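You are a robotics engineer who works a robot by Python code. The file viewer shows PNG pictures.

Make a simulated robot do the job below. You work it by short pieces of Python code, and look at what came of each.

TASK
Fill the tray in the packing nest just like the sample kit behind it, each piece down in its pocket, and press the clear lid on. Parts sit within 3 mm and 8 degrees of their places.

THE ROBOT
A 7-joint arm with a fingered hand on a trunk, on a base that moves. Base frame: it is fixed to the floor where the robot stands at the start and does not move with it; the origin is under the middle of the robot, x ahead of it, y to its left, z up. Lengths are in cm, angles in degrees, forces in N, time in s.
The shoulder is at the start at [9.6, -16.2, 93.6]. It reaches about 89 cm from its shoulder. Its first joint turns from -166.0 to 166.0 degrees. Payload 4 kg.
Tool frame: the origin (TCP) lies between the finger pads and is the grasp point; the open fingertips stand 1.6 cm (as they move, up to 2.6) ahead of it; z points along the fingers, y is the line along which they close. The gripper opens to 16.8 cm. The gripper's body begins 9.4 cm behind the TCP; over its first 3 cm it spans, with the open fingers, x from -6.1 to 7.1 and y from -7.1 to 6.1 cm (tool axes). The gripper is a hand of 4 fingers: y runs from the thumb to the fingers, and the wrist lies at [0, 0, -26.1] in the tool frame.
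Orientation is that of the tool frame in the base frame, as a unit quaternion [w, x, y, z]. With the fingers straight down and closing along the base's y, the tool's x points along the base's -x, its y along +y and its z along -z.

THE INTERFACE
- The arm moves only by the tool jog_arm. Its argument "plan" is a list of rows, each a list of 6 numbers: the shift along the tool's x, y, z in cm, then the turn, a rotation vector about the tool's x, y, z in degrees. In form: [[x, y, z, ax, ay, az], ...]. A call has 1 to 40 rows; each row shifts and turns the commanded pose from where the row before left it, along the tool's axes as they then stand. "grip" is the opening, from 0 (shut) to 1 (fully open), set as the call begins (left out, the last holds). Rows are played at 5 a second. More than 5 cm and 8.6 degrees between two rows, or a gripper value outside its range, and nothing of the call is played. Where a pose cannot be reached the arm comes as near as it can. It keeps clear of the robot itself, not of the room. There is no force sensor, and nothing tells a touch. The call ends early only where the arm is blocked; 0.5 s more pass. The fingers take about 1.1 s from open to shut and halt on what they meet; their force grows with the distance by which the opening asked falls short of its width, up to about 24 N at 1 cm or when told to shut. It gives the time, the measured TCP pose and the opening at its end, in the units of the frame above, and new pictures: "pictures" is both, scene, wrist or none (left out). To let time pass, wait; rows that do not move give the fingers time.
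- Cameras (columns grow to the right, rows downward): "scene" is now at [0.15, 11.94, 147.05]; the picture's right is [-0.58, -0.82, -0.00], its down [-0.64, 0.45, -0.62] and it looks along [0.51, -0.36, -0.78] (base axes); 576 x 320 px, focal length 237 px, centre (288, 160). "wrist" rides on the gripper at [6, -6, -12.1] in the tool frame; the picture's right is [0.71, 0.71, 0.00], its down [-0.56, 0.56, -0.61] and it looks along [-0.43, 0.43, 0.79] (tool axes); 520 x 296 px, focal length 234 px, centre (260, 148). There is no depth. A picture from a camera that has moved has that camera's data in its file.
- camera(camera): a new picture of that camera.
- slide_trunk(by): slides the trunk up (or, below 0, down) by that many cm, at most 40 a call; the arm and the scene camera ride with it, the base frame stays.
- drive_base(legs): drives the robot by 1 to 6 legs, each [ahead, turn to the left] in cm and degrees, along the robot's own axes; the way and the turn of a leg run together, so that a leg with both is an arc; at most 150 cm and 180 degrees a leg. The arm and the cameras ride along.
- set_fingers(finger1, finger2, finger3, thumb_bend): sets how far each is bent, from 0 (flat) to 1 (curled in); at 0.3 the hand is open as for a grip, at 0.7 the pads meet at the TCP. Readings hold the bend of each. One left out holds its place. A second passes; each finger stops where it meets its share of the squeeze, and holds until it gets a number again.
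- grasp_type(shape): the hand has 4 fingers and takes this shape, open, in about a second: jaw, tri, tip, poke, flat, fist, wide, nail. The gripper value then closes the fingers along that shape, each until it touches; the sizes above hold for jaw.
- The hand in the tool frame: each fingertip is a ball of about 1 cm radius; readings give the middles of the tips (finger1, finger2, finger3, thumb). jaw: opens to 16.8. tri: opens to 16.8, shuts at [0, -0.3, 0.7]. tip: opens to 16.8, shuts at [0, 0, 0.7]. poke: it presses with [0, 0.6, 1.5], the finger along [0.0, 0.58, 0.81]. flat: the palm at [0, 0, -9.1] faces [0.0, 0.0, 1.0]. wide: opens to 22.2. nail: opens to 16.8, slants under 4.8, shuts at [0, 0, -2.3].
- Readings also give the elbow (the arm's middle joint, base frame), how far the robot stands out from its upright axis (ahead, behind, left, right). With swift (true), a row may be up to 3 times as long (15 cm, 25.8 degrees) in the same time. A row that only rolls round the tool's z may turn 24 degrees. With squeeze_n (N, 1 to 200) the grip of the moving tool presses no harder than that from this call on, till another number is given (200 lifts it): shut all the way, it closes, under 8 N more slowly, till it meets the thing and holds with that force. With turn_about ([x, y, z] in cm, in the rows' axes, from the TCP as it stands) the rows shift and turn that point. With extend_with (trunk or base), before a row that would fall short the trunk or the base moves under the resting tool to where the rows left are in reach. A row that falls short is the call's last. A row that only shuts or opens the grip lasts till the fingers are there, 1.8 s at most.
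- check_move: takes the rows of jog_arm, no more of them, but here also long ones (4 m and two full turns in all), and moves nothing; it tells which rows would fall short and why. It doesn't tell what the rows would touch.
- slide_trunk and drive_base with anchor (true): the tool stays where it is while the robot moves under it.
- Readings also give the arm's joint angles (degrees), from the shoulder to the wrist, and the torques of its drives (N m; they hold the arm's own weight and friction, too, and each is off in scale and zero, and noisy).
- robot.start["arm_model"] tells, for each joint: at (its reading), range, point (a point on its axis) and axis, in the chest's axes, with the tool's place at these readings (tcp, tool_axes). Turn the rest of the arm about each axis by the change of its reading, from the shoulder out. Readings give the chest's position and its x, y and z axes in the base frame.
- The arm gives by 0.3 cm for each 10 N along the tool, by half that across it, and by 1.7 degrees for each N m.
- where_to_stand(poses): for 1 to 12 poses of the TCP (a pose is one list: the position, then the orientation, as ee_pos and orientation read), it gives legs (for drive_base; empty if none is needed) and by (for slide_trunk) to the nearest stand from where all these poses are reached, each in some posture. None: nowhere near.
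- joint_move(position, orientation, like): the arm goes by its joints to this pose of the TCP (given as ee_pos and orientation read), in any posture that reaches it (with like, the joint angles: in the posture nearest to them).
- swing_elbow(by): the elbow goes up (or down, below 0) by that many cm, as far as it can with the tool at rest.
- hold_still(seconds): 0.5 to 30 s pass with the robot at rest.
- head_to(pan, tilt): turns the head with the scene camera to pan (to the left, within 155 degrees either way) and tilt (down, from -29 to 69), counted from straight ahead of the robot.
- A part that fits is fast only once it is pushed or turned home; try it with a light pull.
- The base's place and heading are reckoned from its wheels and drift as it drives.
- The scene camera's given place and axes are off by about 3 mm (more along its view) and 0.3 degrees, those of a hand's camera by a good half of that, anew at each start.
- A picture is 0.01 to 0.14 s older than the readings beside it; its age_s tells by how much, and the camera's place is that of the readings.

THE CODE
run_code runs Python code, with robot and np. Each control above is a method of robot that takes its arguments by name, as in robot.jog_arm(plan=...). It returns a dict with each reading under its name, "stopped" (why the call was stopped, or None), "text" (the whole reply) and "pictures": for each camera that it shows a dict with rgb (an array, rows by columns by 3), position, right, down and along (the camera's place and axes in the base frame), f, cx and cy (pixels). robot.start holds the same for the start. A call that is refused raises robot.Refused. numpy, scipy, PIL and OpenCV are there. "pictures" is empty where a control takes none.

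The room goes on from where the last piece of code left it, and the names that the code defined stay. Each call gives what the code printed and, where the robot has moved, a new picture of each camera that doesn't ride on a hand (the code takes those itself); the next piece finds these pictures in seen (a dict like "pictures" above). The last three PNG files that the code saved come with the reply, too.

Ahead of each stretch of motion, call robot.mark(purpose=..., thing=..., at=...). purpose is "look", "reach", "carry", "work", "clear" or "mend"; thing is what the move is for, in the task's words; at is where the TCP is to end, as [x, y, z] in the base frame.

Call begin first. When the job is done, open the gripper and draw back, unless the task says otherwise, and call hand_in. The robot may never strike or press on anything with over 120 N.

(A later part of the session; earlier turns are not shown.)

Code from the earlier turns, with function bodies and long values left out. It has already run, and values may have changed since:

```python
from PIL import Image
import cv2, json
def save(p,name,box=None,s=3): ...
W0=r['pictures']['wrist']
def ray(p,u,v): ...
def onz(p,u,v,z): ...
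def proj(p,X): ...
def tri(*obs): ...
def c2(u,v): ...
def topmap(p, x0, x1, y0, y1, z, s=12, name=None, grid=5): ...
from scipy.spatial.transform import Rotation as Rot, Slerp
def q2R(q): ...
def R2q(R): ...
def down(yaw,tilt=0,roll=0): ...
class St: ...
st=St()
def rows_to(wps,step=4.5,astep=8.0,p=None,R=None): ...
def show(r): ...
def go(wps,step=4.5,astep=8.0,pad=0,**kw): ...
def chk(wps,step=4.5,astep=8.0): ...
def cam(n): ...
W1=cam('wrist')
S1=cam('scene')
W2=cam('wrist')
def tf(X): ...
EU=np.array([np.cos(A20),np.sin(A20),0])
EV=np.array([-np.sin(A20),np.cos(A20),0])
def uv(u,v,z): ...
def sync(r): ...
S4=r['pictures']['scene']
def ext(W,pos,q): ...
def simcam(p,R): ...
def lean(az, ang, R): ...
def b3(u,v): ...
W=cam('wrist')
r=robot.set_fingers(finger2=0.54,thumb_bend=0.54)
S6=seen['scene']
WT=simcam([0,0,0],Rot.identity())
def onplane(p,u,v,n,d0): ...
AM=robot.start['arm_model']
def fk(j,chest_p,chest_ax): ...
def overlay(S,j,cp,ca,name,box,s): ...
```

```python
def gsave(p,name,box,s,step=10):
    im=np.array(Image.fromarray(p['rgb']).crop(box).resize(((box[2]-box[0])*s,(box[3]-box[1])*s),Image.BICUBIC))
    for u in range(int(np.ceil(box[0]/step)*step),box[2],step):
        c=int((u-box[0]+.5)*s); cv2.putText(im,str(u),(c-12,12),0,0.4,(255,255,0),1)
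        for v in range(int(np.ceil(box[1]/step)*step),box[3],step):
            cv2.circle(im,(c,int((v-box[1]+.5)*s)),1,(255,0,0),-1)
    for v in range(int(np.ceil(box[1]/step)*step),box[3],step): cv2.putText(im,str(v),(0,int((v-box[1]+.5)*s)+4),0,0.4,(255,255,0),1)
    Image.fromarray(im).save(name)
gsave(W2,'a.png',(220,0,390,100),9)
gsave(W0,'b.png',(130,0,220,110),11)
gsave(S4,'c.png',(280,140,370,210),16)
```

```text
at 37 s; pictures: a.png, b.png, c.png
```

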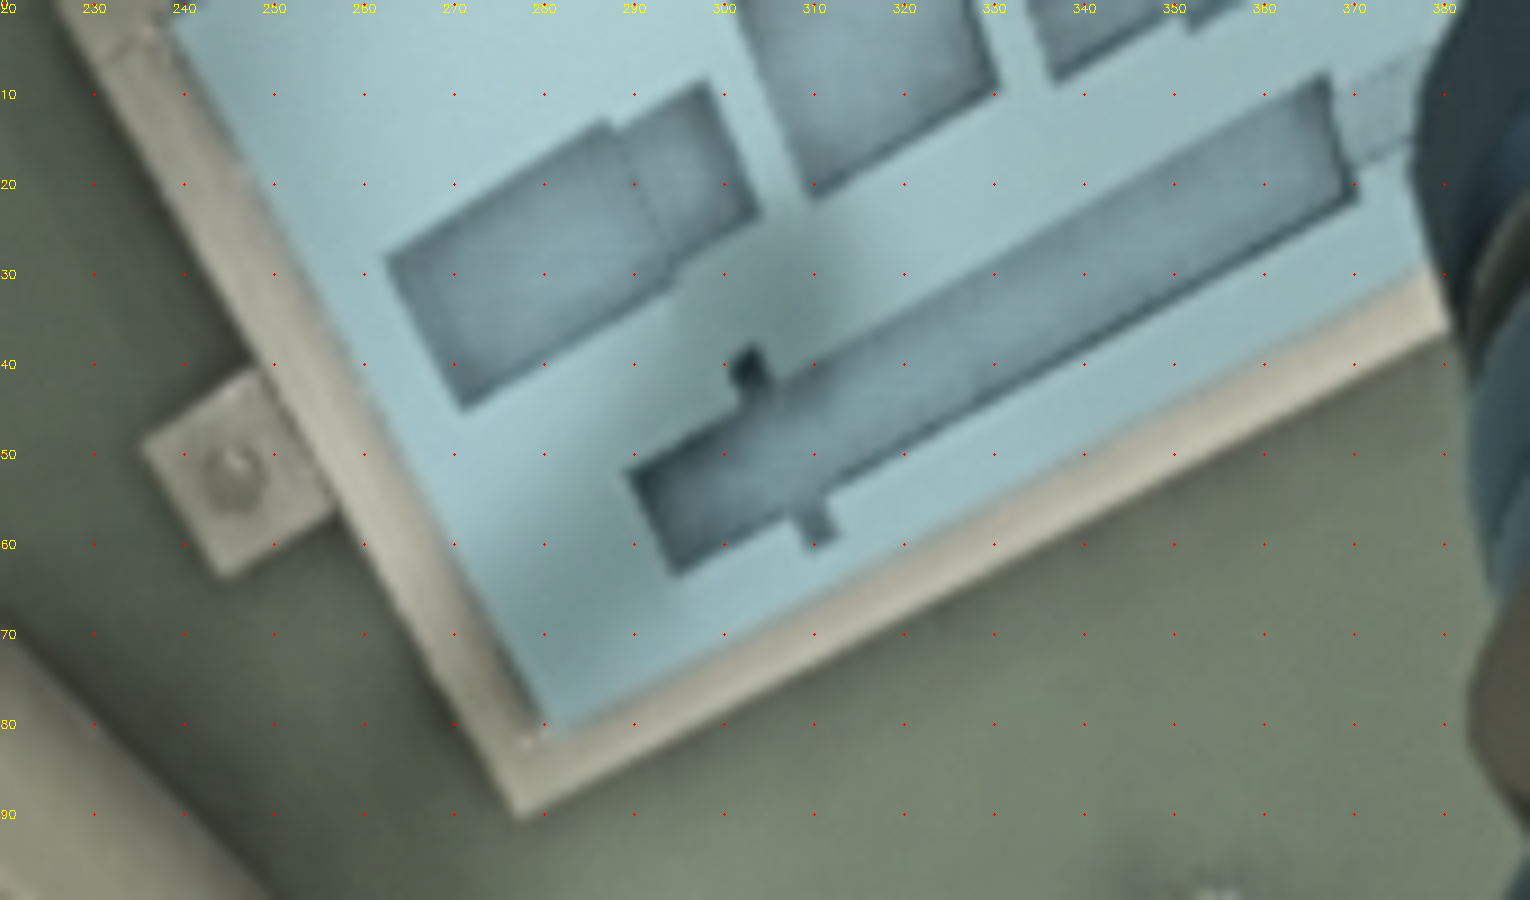

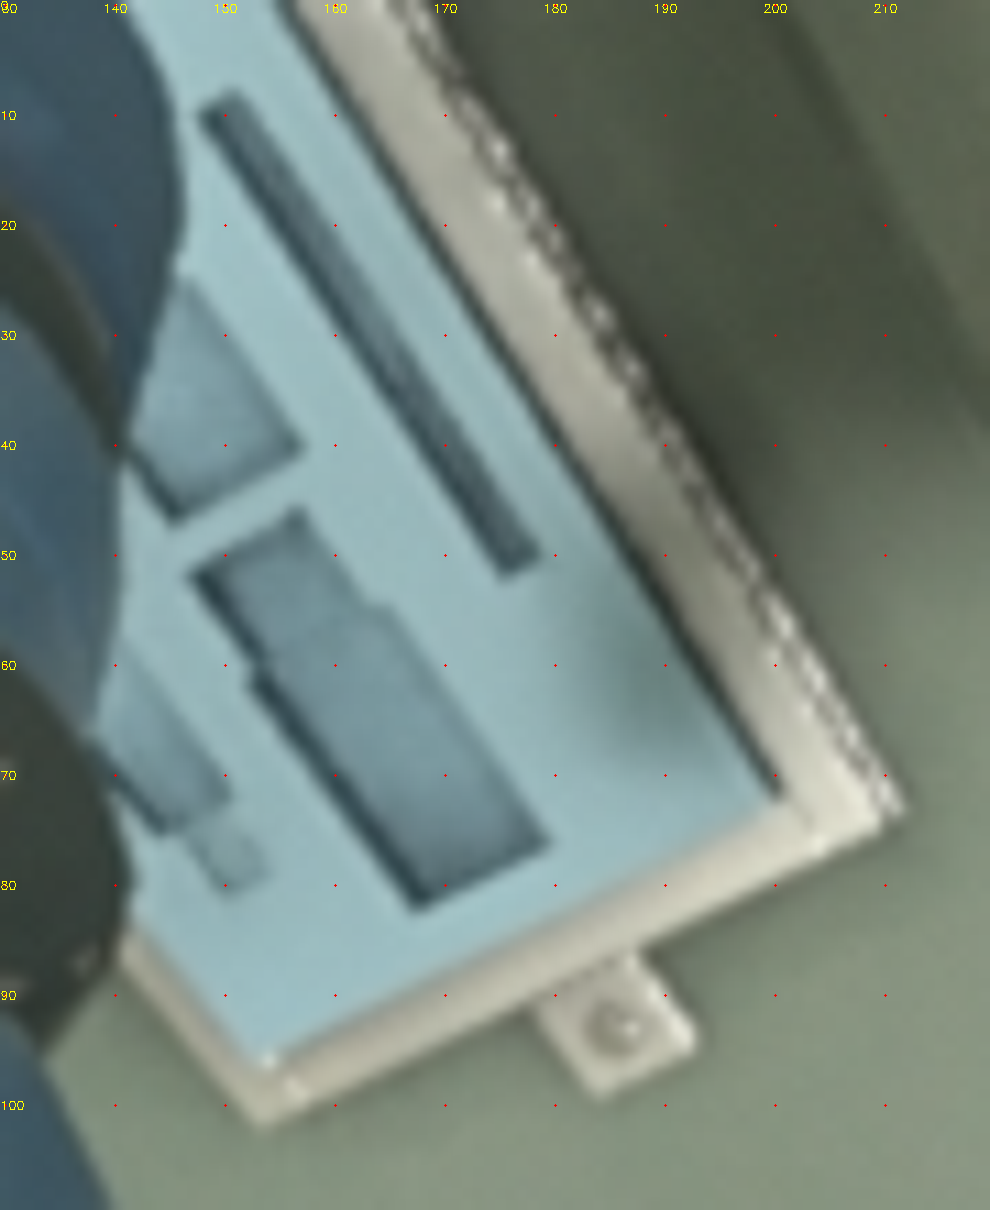

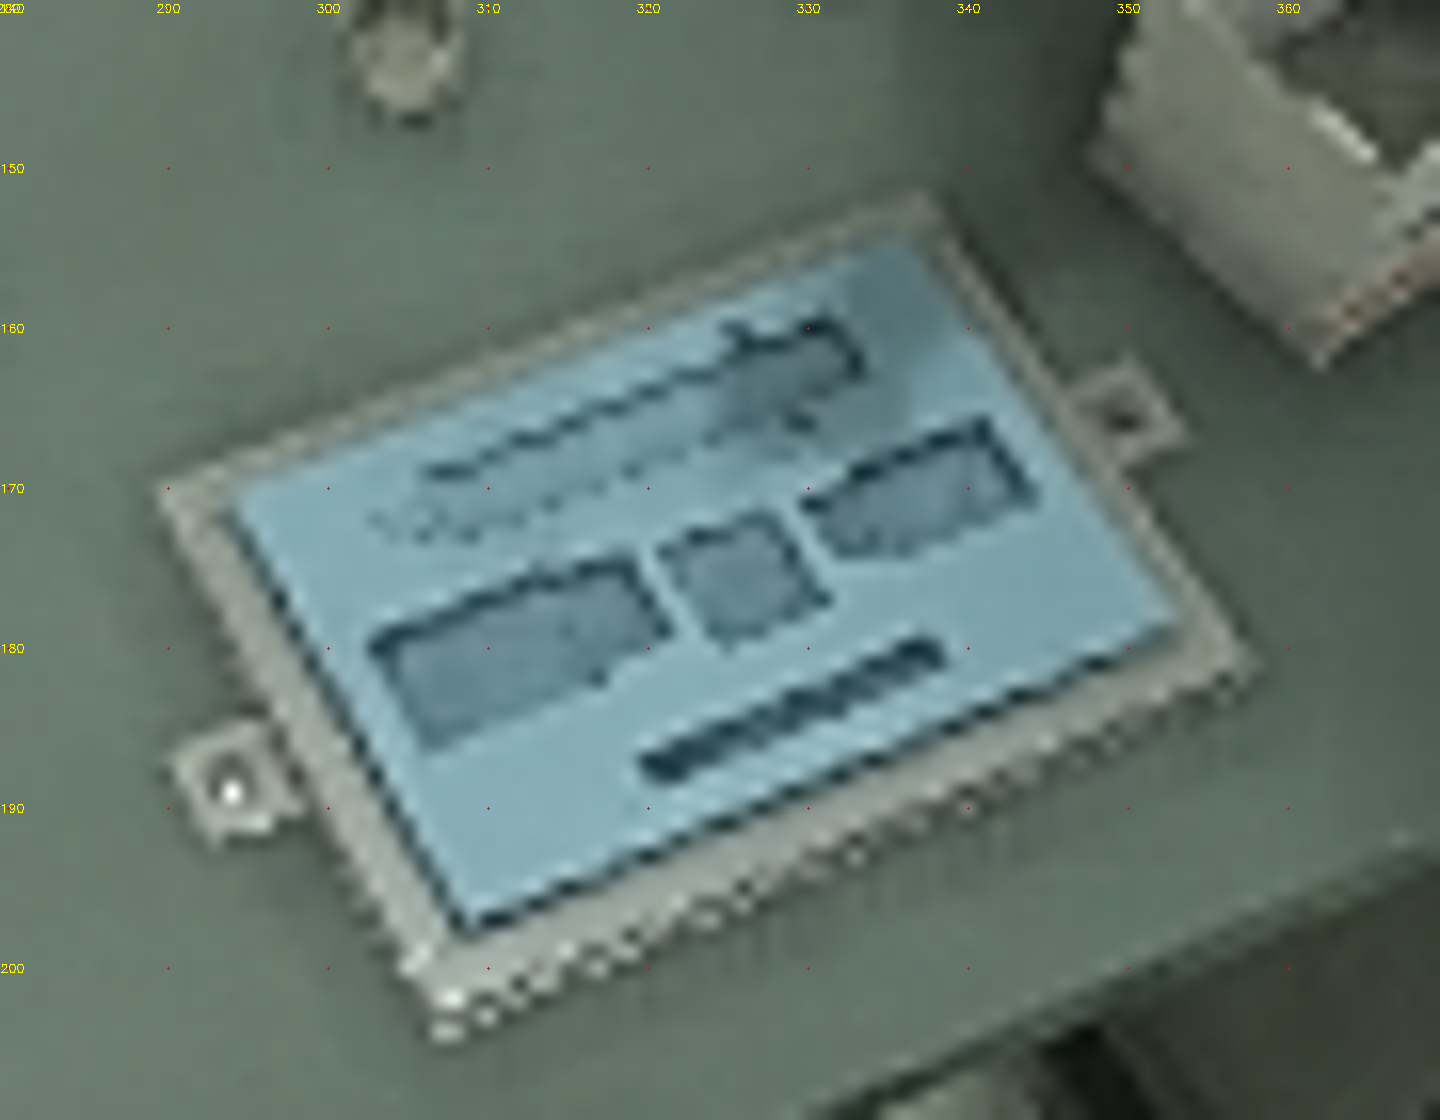

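```python
def g(box,s): return lambda x,y:(box[0]+x/s-.5,box[1]+y/s-.5)
a=g((220,0),9); b=g((130,0),11)
print('neck green far',tri((W2,*a(1056,86)),(W0,*b(186,575))))
print('adapter far left',tri((W2,*a(1003,90)),(W0,*b(176,527))))
print('syr barrel end far',tri((W2,*a(1361,203)),(W0,*b(160,838))))
print('syr barrel end near',tri((W2,*a(1328,70)),(W0,*b(235,797))))
print('step',tri((W2,*a(1190,37)),(W0,*b(245,680))))
zt=82.0
def L(p,f,pts,z): return np.array([tf(onz(p,*f(*q),z))[:2]+0 for q in pts])
def tf(X):
    X=np.array(X); return np.array([X@EU,X@EV,X[2]]).round(2)
for z in (81.8,):
  print('blue',L(W2,a,[(385,258),(463,413),(680,283),(607,117),(708,77),(763,213)],z).tolist())
  print('adapter',L(W2,a,[(812,203),(1003,90)],z).tolist(),L(W0,b,[(176,527),(305,447),(185,275)],z).tolist())
  print('green',L(W0,b,[(186,575),(300,505),(390,603),(245,680),(415,915),(553,845)],z).tolist())
  print('syr',L(W2,a,[(623,470),(677,578),(1361,203),(1328,70),(728,360),(757,343),(812,555),(840,538)],z).tolist(),L(W0,b,[(228,902),(270,877)],z).tolist())
  print('leaf',L(W0,b,[(196,112),(236,88),(543,560),(503,581)],z).tolist())
  print('tray',L(W2,a,[(555,738),(165,25)],z).tolist(),L(W0,b,[(262,1062),(778,797)],z).tolist())
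gsave(W1,'a.png',(170,70,350,225),8)
gsave(W0,'b.png',(170,110,275,210),12)
gsave(S4,'c.png',(185,165,285,245),14)
```

```text
neck green far (array([ 46.09, -36.66,  81.76]), [[-1.4, 0.1], [0.2, 1.0]])
adapter far left (array([ 45.62, -37.15,  81.61]), [[-1.5, 0.1], [0.2, 1.1]])
syr barrel end far (array([ 50.36, -34.86,  81.76]), [[-1.5, -0.1], [0.0, 1.0]])
syr barrel end near (array([ 48.52, -34.29,  82.22]), [[-1.4, -0.0], [0.1, 0.9]])
step (array([ 47.01, -35.17,  81.64]), [[-1.6, 0.0], [0.1, 1.1]])
blue [[53.26, -27.29], [55.59, -27.32], [55.59, -23.88], [53.26, -23.87], [53.51, -22.51], [55.36, -22.52]]
adapter [[55.59, -21.89], [55.61, -19.17]] [[55.38, -19.47], [52.76, -19.54], [52.79, -22.18]]
green [[55.74, -18.83], [53.4, -18.9], [53.08, -17.12], [56.01, -17.15], [56.05, -12.78], [53.14, -12.79]]
syr [[57.46, -25.65], [59.29, -25.63], [59.34, -15.38], [57.53, -15.37], [56.85, -23.7], [56.85, -23.25], [59.99, -23.72], [59.97, -23.26]] [[58.82, -14.32], [57.87, -14.37]]
leaf [[51.19, -23.76], [50.47, -23.75], [50.46, -16.63], [51.23, -16.64]]
tray [[60.61, -28.37], [49.42, -28.42]] [[60.3, -11.73], [49.22, -11.87]]
at 37 s; pictures: a.png, b.png, c.png
```

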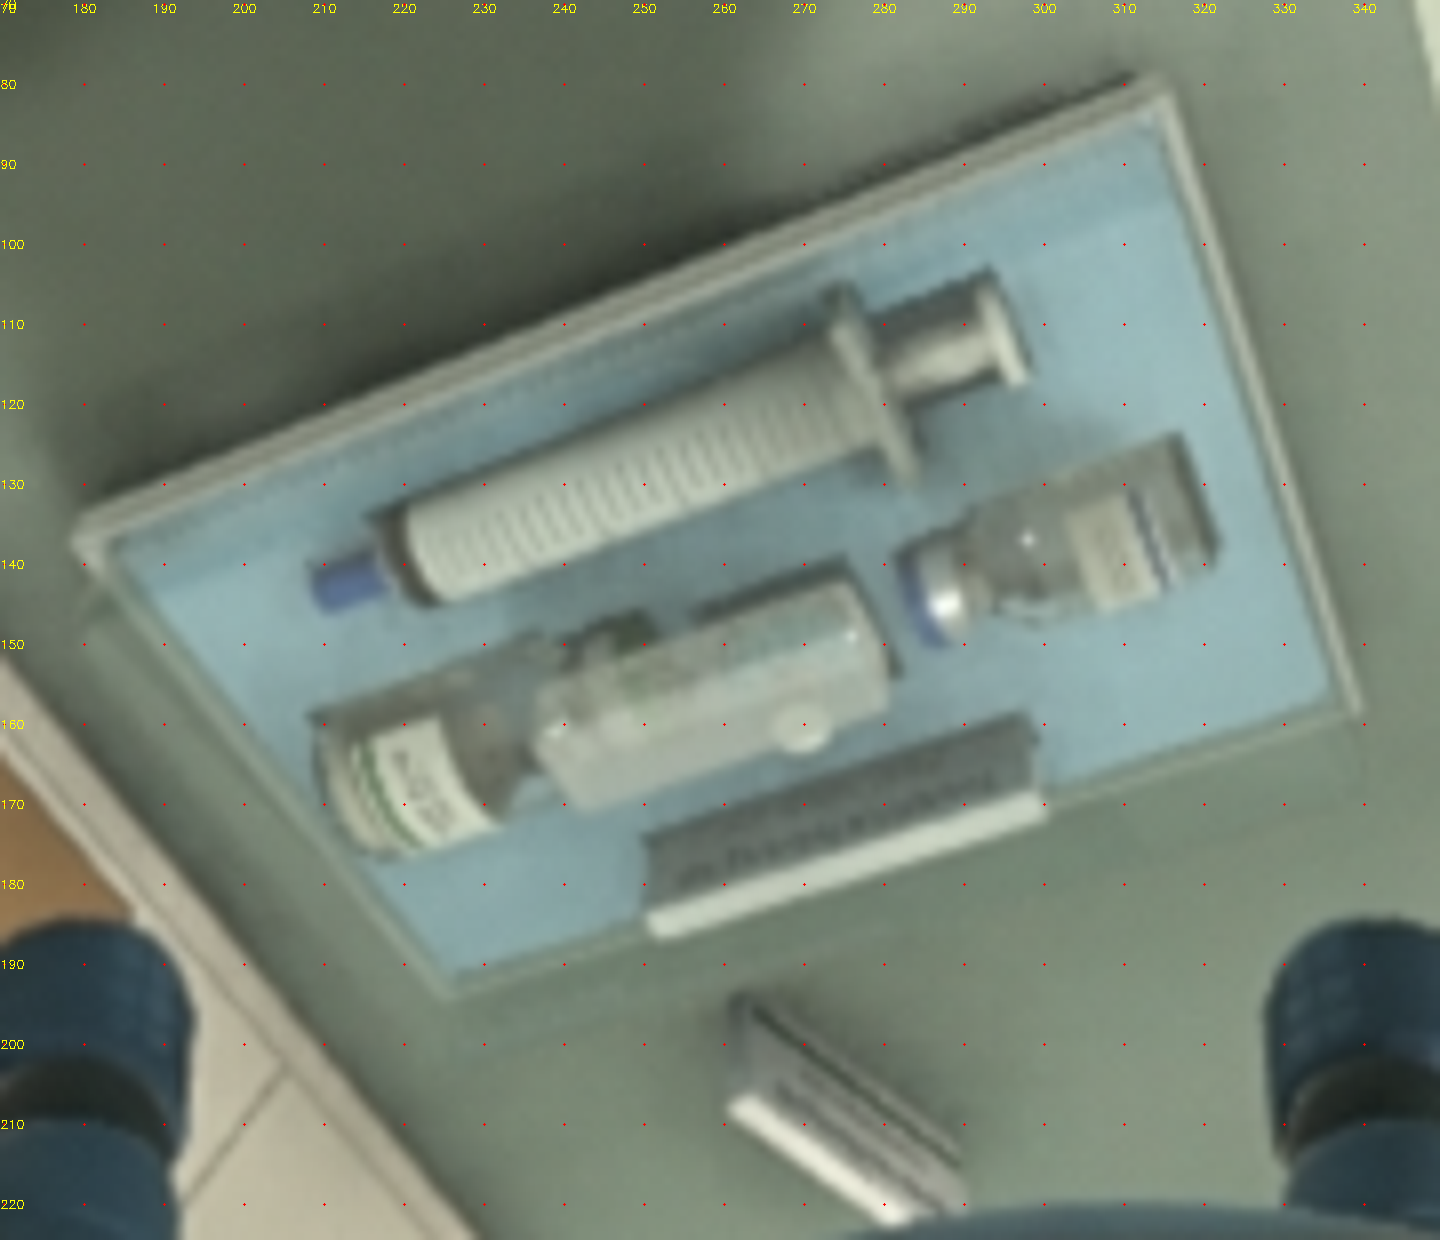

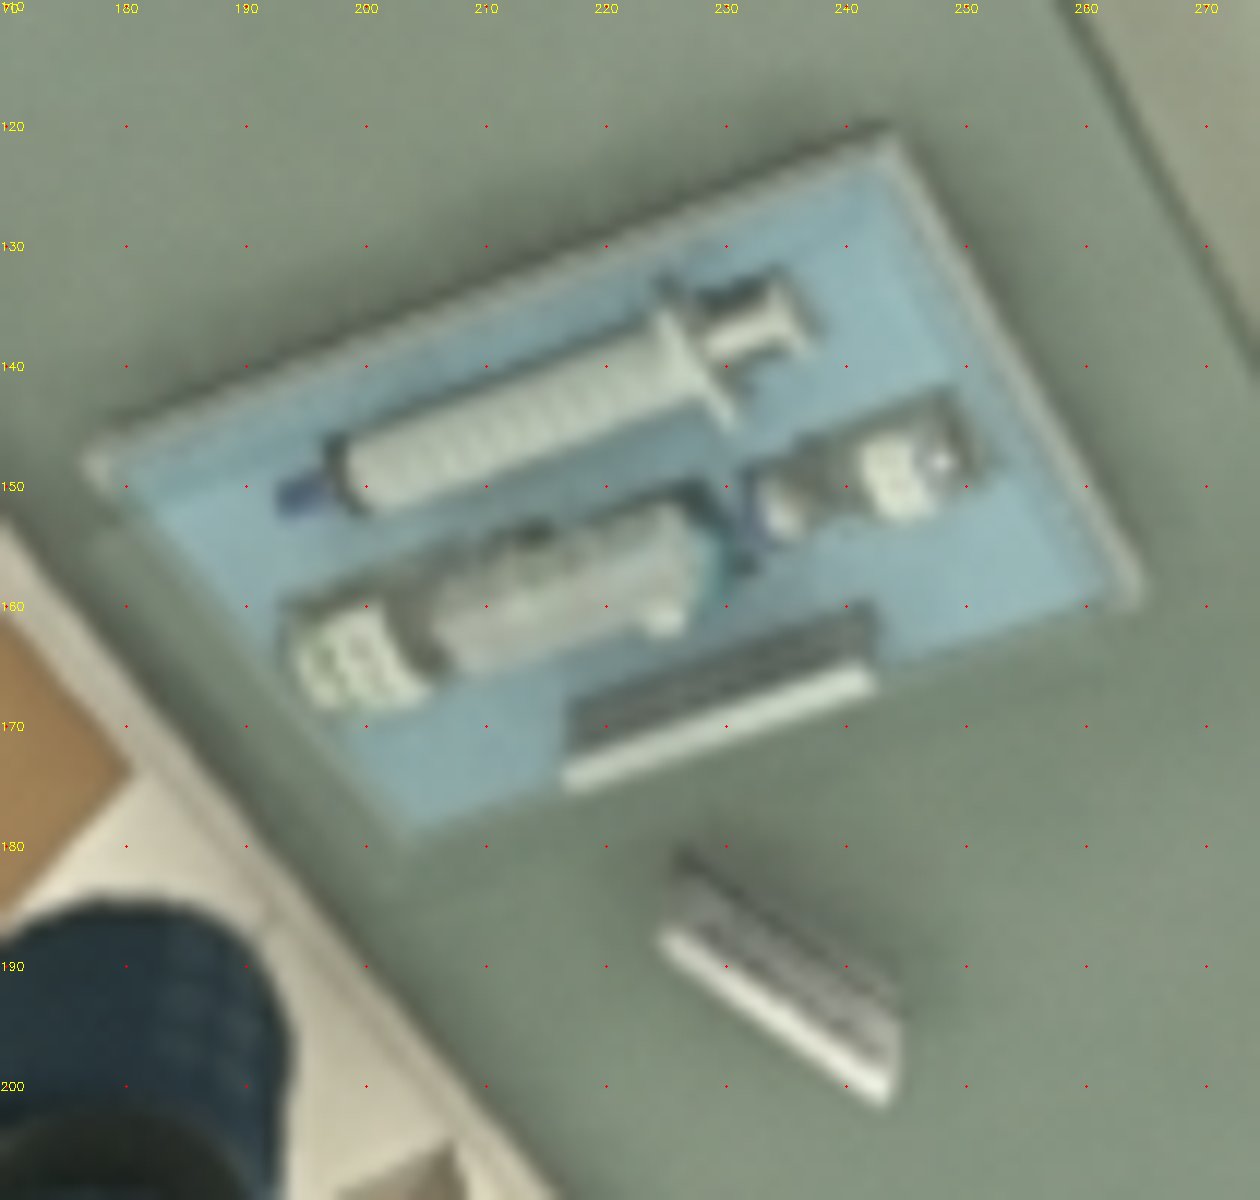

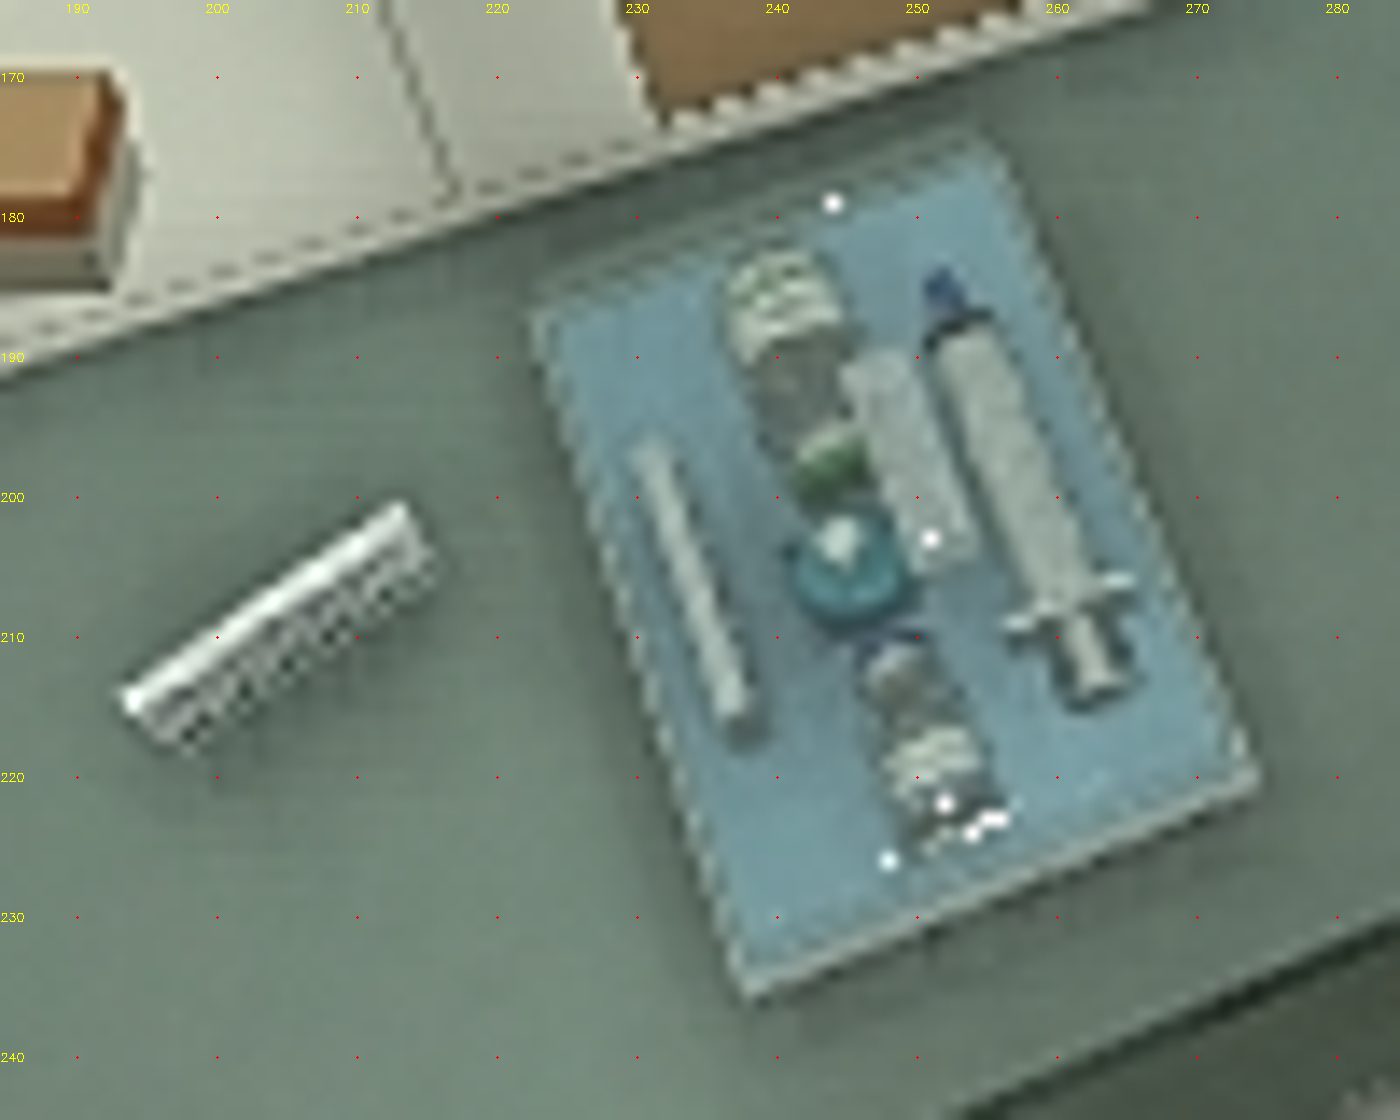

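```python
gsave(S4,'a.png',(240,210,440,320),7)
gsave(S1,'b.png',(210,200,420,320),6)
for z in (88,91):
  print(z,[tf(onz(S4,*q,z))[:2].tolist() for q in [(311,276),(320,249),(340,315),(347,239),(316,298)]])
print(tf([21.1,-15.4,90.9]),S4['position'],S6['position'])
print('edge',[tf(onz(S4,q[0]/2.5,q[1]/2.5,80)) for q in [(400,712),(700,575),(950,462)]])
```

```text
88 [[28.25, -1.0], [32.95, -6.04], [18.48, -3.31], [32.28, -13.8], [23.63, 0.07]]
91 [[27.98, -0.59], [32.46, -5.39], [18.67, -2.79], [31.81, -12.79], [23.57, 0.43]]
[25.09 -7.25 90.9 ] [ 23.7   -0.34 151.76] [ 23.73  -0.37 151.74]
edge [array([43.72, 36.09, 80.  ]), array([44.19,  0.7 , 80.  ]), array([ 44.53, -36.61,  80.  ])]
at 37 s; pictures: a.png, b.png
```

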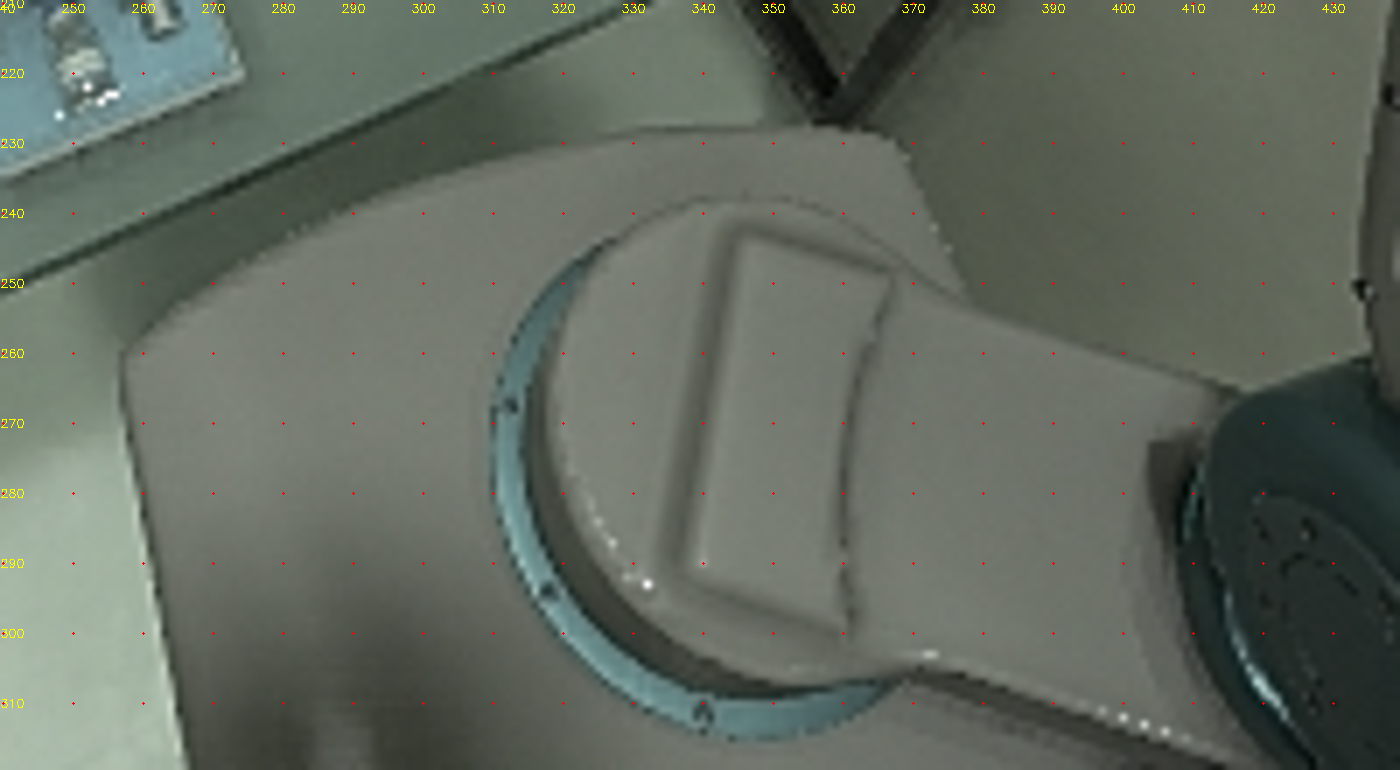

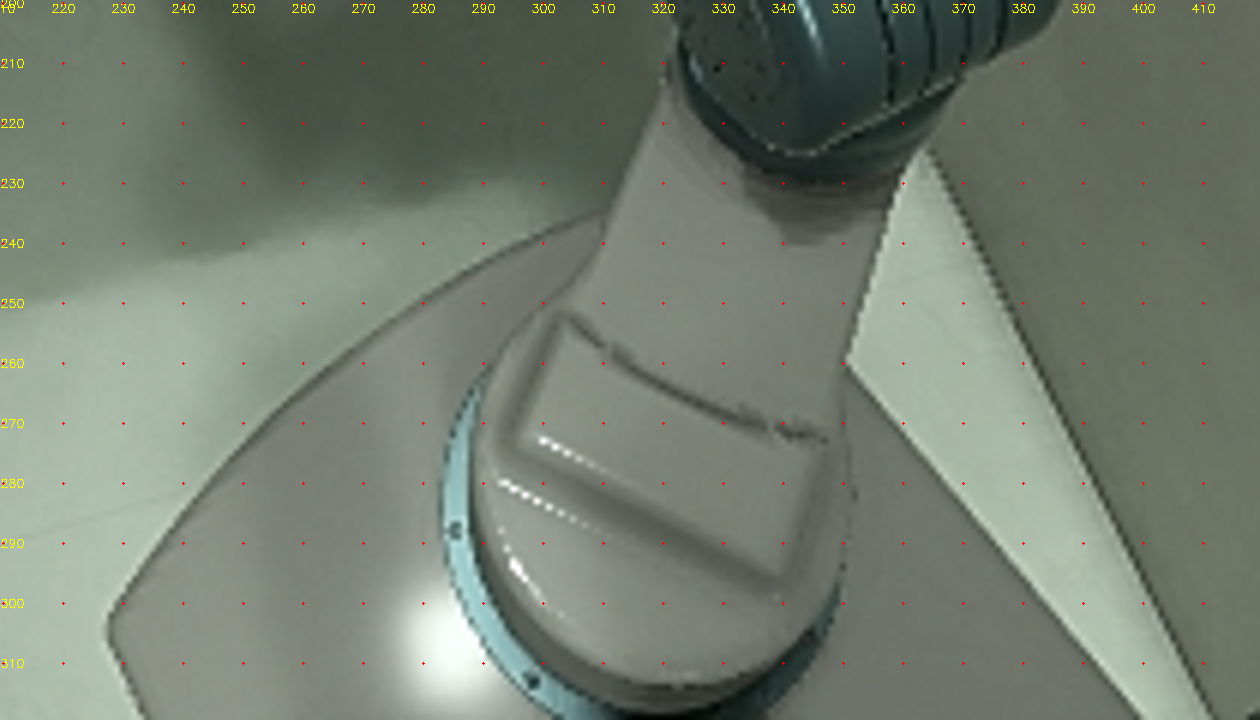

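```python
robot.mark(purpose='reach',thing='blue vial (stand closer)',at=[65.7,-47.4,103.5])
r=robot.slide_trunk(by=3.5); st.p=st.p+[0,0,3.5]; show(r)
r=robot.drive_base(legs=[[8.3,20]],anchor=True); show(r); print(r['text'])
S7=r['pictures']['scene']; W5=cam('wrist'); save(S7,'a.png',None,2.5); save(W5,'b.png',None,3)
```

```text
t 38.0 pos [65.55, -47.36, 103.57] dpos [-0.22 -0.01  0.07] drot [ 0.2  0.3 -0.2] gap 4.32 stopped None
  joints [40.6, -21.8, 34.0, 71.6, -72.4, 64.8, -81.5] tq [-0.78, 0.62, -18.01, -5.99, -0.49, -0.38, 0.05] tips [[2.12, -0.01, -2.66], [-0.04, 4.28, 0.73], [-2.11, -0.05, -2.63], [-0.02, -4.28, 0.59]] bend [0.73, 0.54, 0.73, 0.54]
t 41.8 pos [65.83, -47.16, 103.59] dpos [0.06 0.19 0.09] drot [0.1 0.4 0.4] gap 4.32 stopped None
  joints [71.4, -29.1, 18.6, 95.1, -59.6, 62.7, -99.7] tq [-0.21, -0.42, -14.83, -5.44, -0.5, -0.28, -0.03] tips [[2.12, -0.01, -2.66], [-0.04, 4.28, 0.73], [-2.11, -0.05, -2.63], [-0.02, -4.28, 0.59]] bend [0.73, 0.54, 0.73, 0.54]
clock: 41.8
ee_pos: [65.83, -47.16, 103.59]
orientation: [0.131, -0.113, 0.97, 0.171]
finger_gap: 4.32
shape: fingers
bend: [0.73, 0.54, 0.73, 0.54]
fingertips: [[2.12, -0.01, -2.66], [-0.04, 4.28, 0.73], [-2.11, -0.05, -2.63], [-0.02, -4.28, 0.59]]
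joint angles: [71.4, -29.1, 18.6, 95.1, -59.6, 62.7, -99.7]
joint torques: [-0.21, -0.42, -14.83, -5.44, -0.5, -0.28, -0.03]
elbow: [40.01, -41.9, 133.8]
trunk travel left (down, up): [-58.6, 0.4]
robot x, y, heading: [23.74, -15.01, -8.6]
stands out: [54.4, 26.4, 26.7, 43.2]
chest position: [23.69, -15.18, 110.25]
chest axes: [[0.9883, -0.1523, 0.0001], [0.1523, 0.9883, 0.0], [-0.0001, 0.0, 1.0]]
head pan, tilt: [-15.0, 55.9]
at 42 s; pictures: scene, a.png, b.png
```

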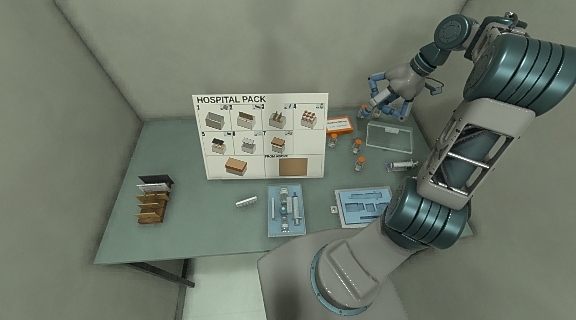

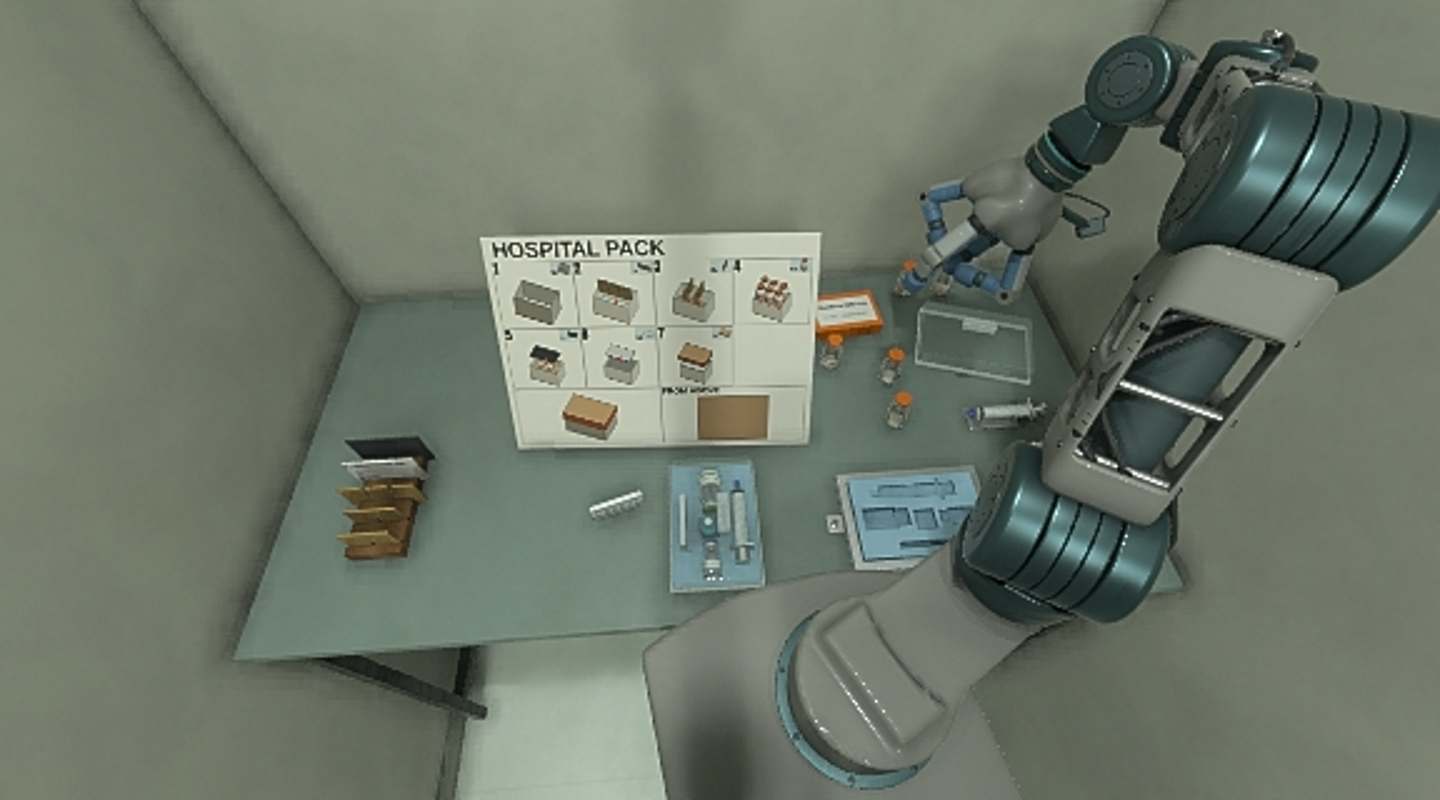

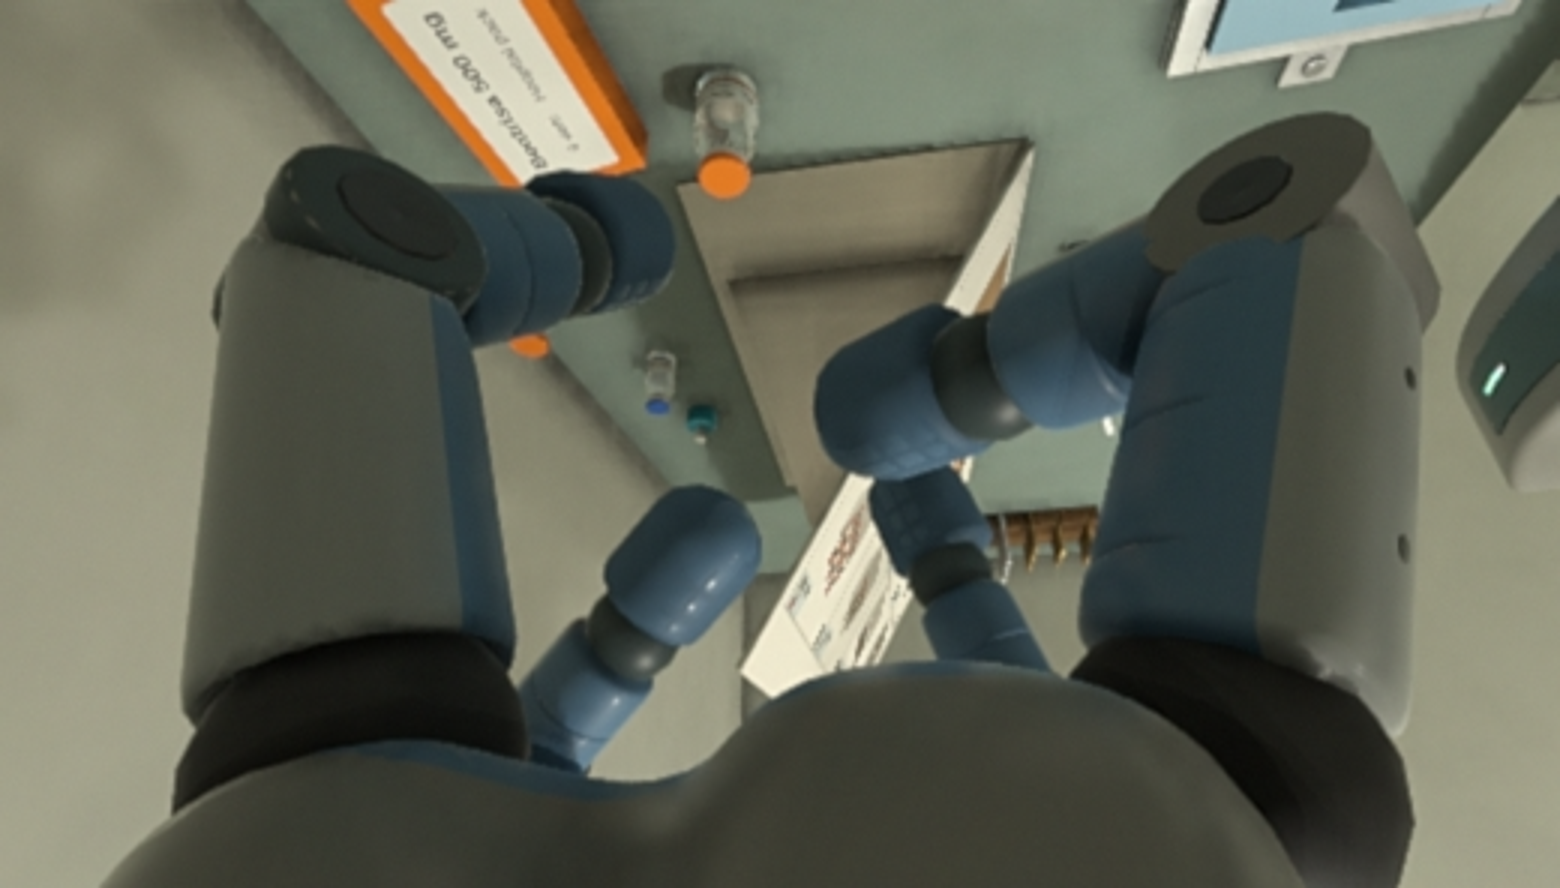

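```python
R7=r
print(tf(S7['position']), 'J1',tf(fk(r['joint angles'],np.array(r['chest position']),r['chest axes'])[0][0]))
for z in (84,88,92):
    print(z,[tf(onz(S7,q[0]/2.5,q[1]/2.5,z))[:2].tolist() for q in [(645,655),(700,610),(760,585),(830,572),(900,571)]])
print('edge',[tf(onz(S7,q[0]/2.5,q[1]/2.5,80)) for q in [(236,657),(650,627),(1184,588)]])
print('back',[tf(onz(S7,q[0]/2.5,q[1]/2.5,80)) for q in [(361,304),(470,299),(850,278),(1025,275)]])
c3=lambda x,y:(x/3-.5,y/3-.5)
print('poster top R',tri((S7,821/2.5-.5,233/2.5-.5),(W5,*c3(742,672))),tf(tri((S7,821/2.5-.5,233/2.5-.5),(W5,*c3(742,672)))[0]))
print('poster bot R',tf(tri((S7,809/2.5-.5,443/2.5-.5),(W5,*c3(1034,148)))[0]))
print('or2',tf(tri((S7,834/2.5-.5,341/2.5-.5),(W5,*c3(724,177)))[0]))
for n,q,z in [('blue base',(661,366),80),('blue cap',(658,407),84.5),('ad',(702,414),80),('ad top',(701,440),83),('wall',(590,400),80),('wall',(670,485),80),('wall',(290,70),80)]:
    print(n,tf(onz(W5,*c3(*q),z)))
gsave(W5,'a.png',(170,90,290,200),11)
gsave(S7,'b.png',(240,170,400,280),9)
```

```text
[ 25.59   8.13 155.11] J1 [33.34 -4.99 94.28]
84 [[39.65, 15.66], [44.16, 9.26], [46.6, 1.95], [47.61, -6.68], [47.17, -15.18]]
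88 [[38.86, 15.24], [43.12, 9.2], [45.42, 2.3], [46.37, -5.85], [45.96, -13.87]]
92 [[38.07, 14.81], [42.07, 9.13], [44.24, 2.65], [45.13, -5.02], [44.75, -12.56]]
edge [array([43.4 , 64.44, 80.  ]), array([43.6 , 15.49, 80.  ]), array([ 43.9 , -51.74,  80.  ])]
back [array([100.33,  65.2 ,  80.  ]), array([100.29,  46.66,  80.  ]), array([101.01, -20.05,  80.  ]), array([ 99.7 , -51.43,  80.  ])]
poster top R (array([ 74.85, -35.65, 106.43]), [[0.0, 0.2], [-0.4, 0.4]]) [ 82.53  -7.9  106.43]
poster bot R [67.68 -7.31 80.89]
or2 [ 82.49 -12.82  85.63]
blue base [94.01  8.99 80.  ]
blue cap [93.45  7.78 84.5 ]
ad [93.15 16.95 80.  ]
ad top [92.86 16.22 83.  ]
wall [101.75  12.64  80.  ]
wall [101.14  30.96  80.  ]
wall [102.29 -18.27  80.  ]
at 42 s; pictures: a.png, b.png
```

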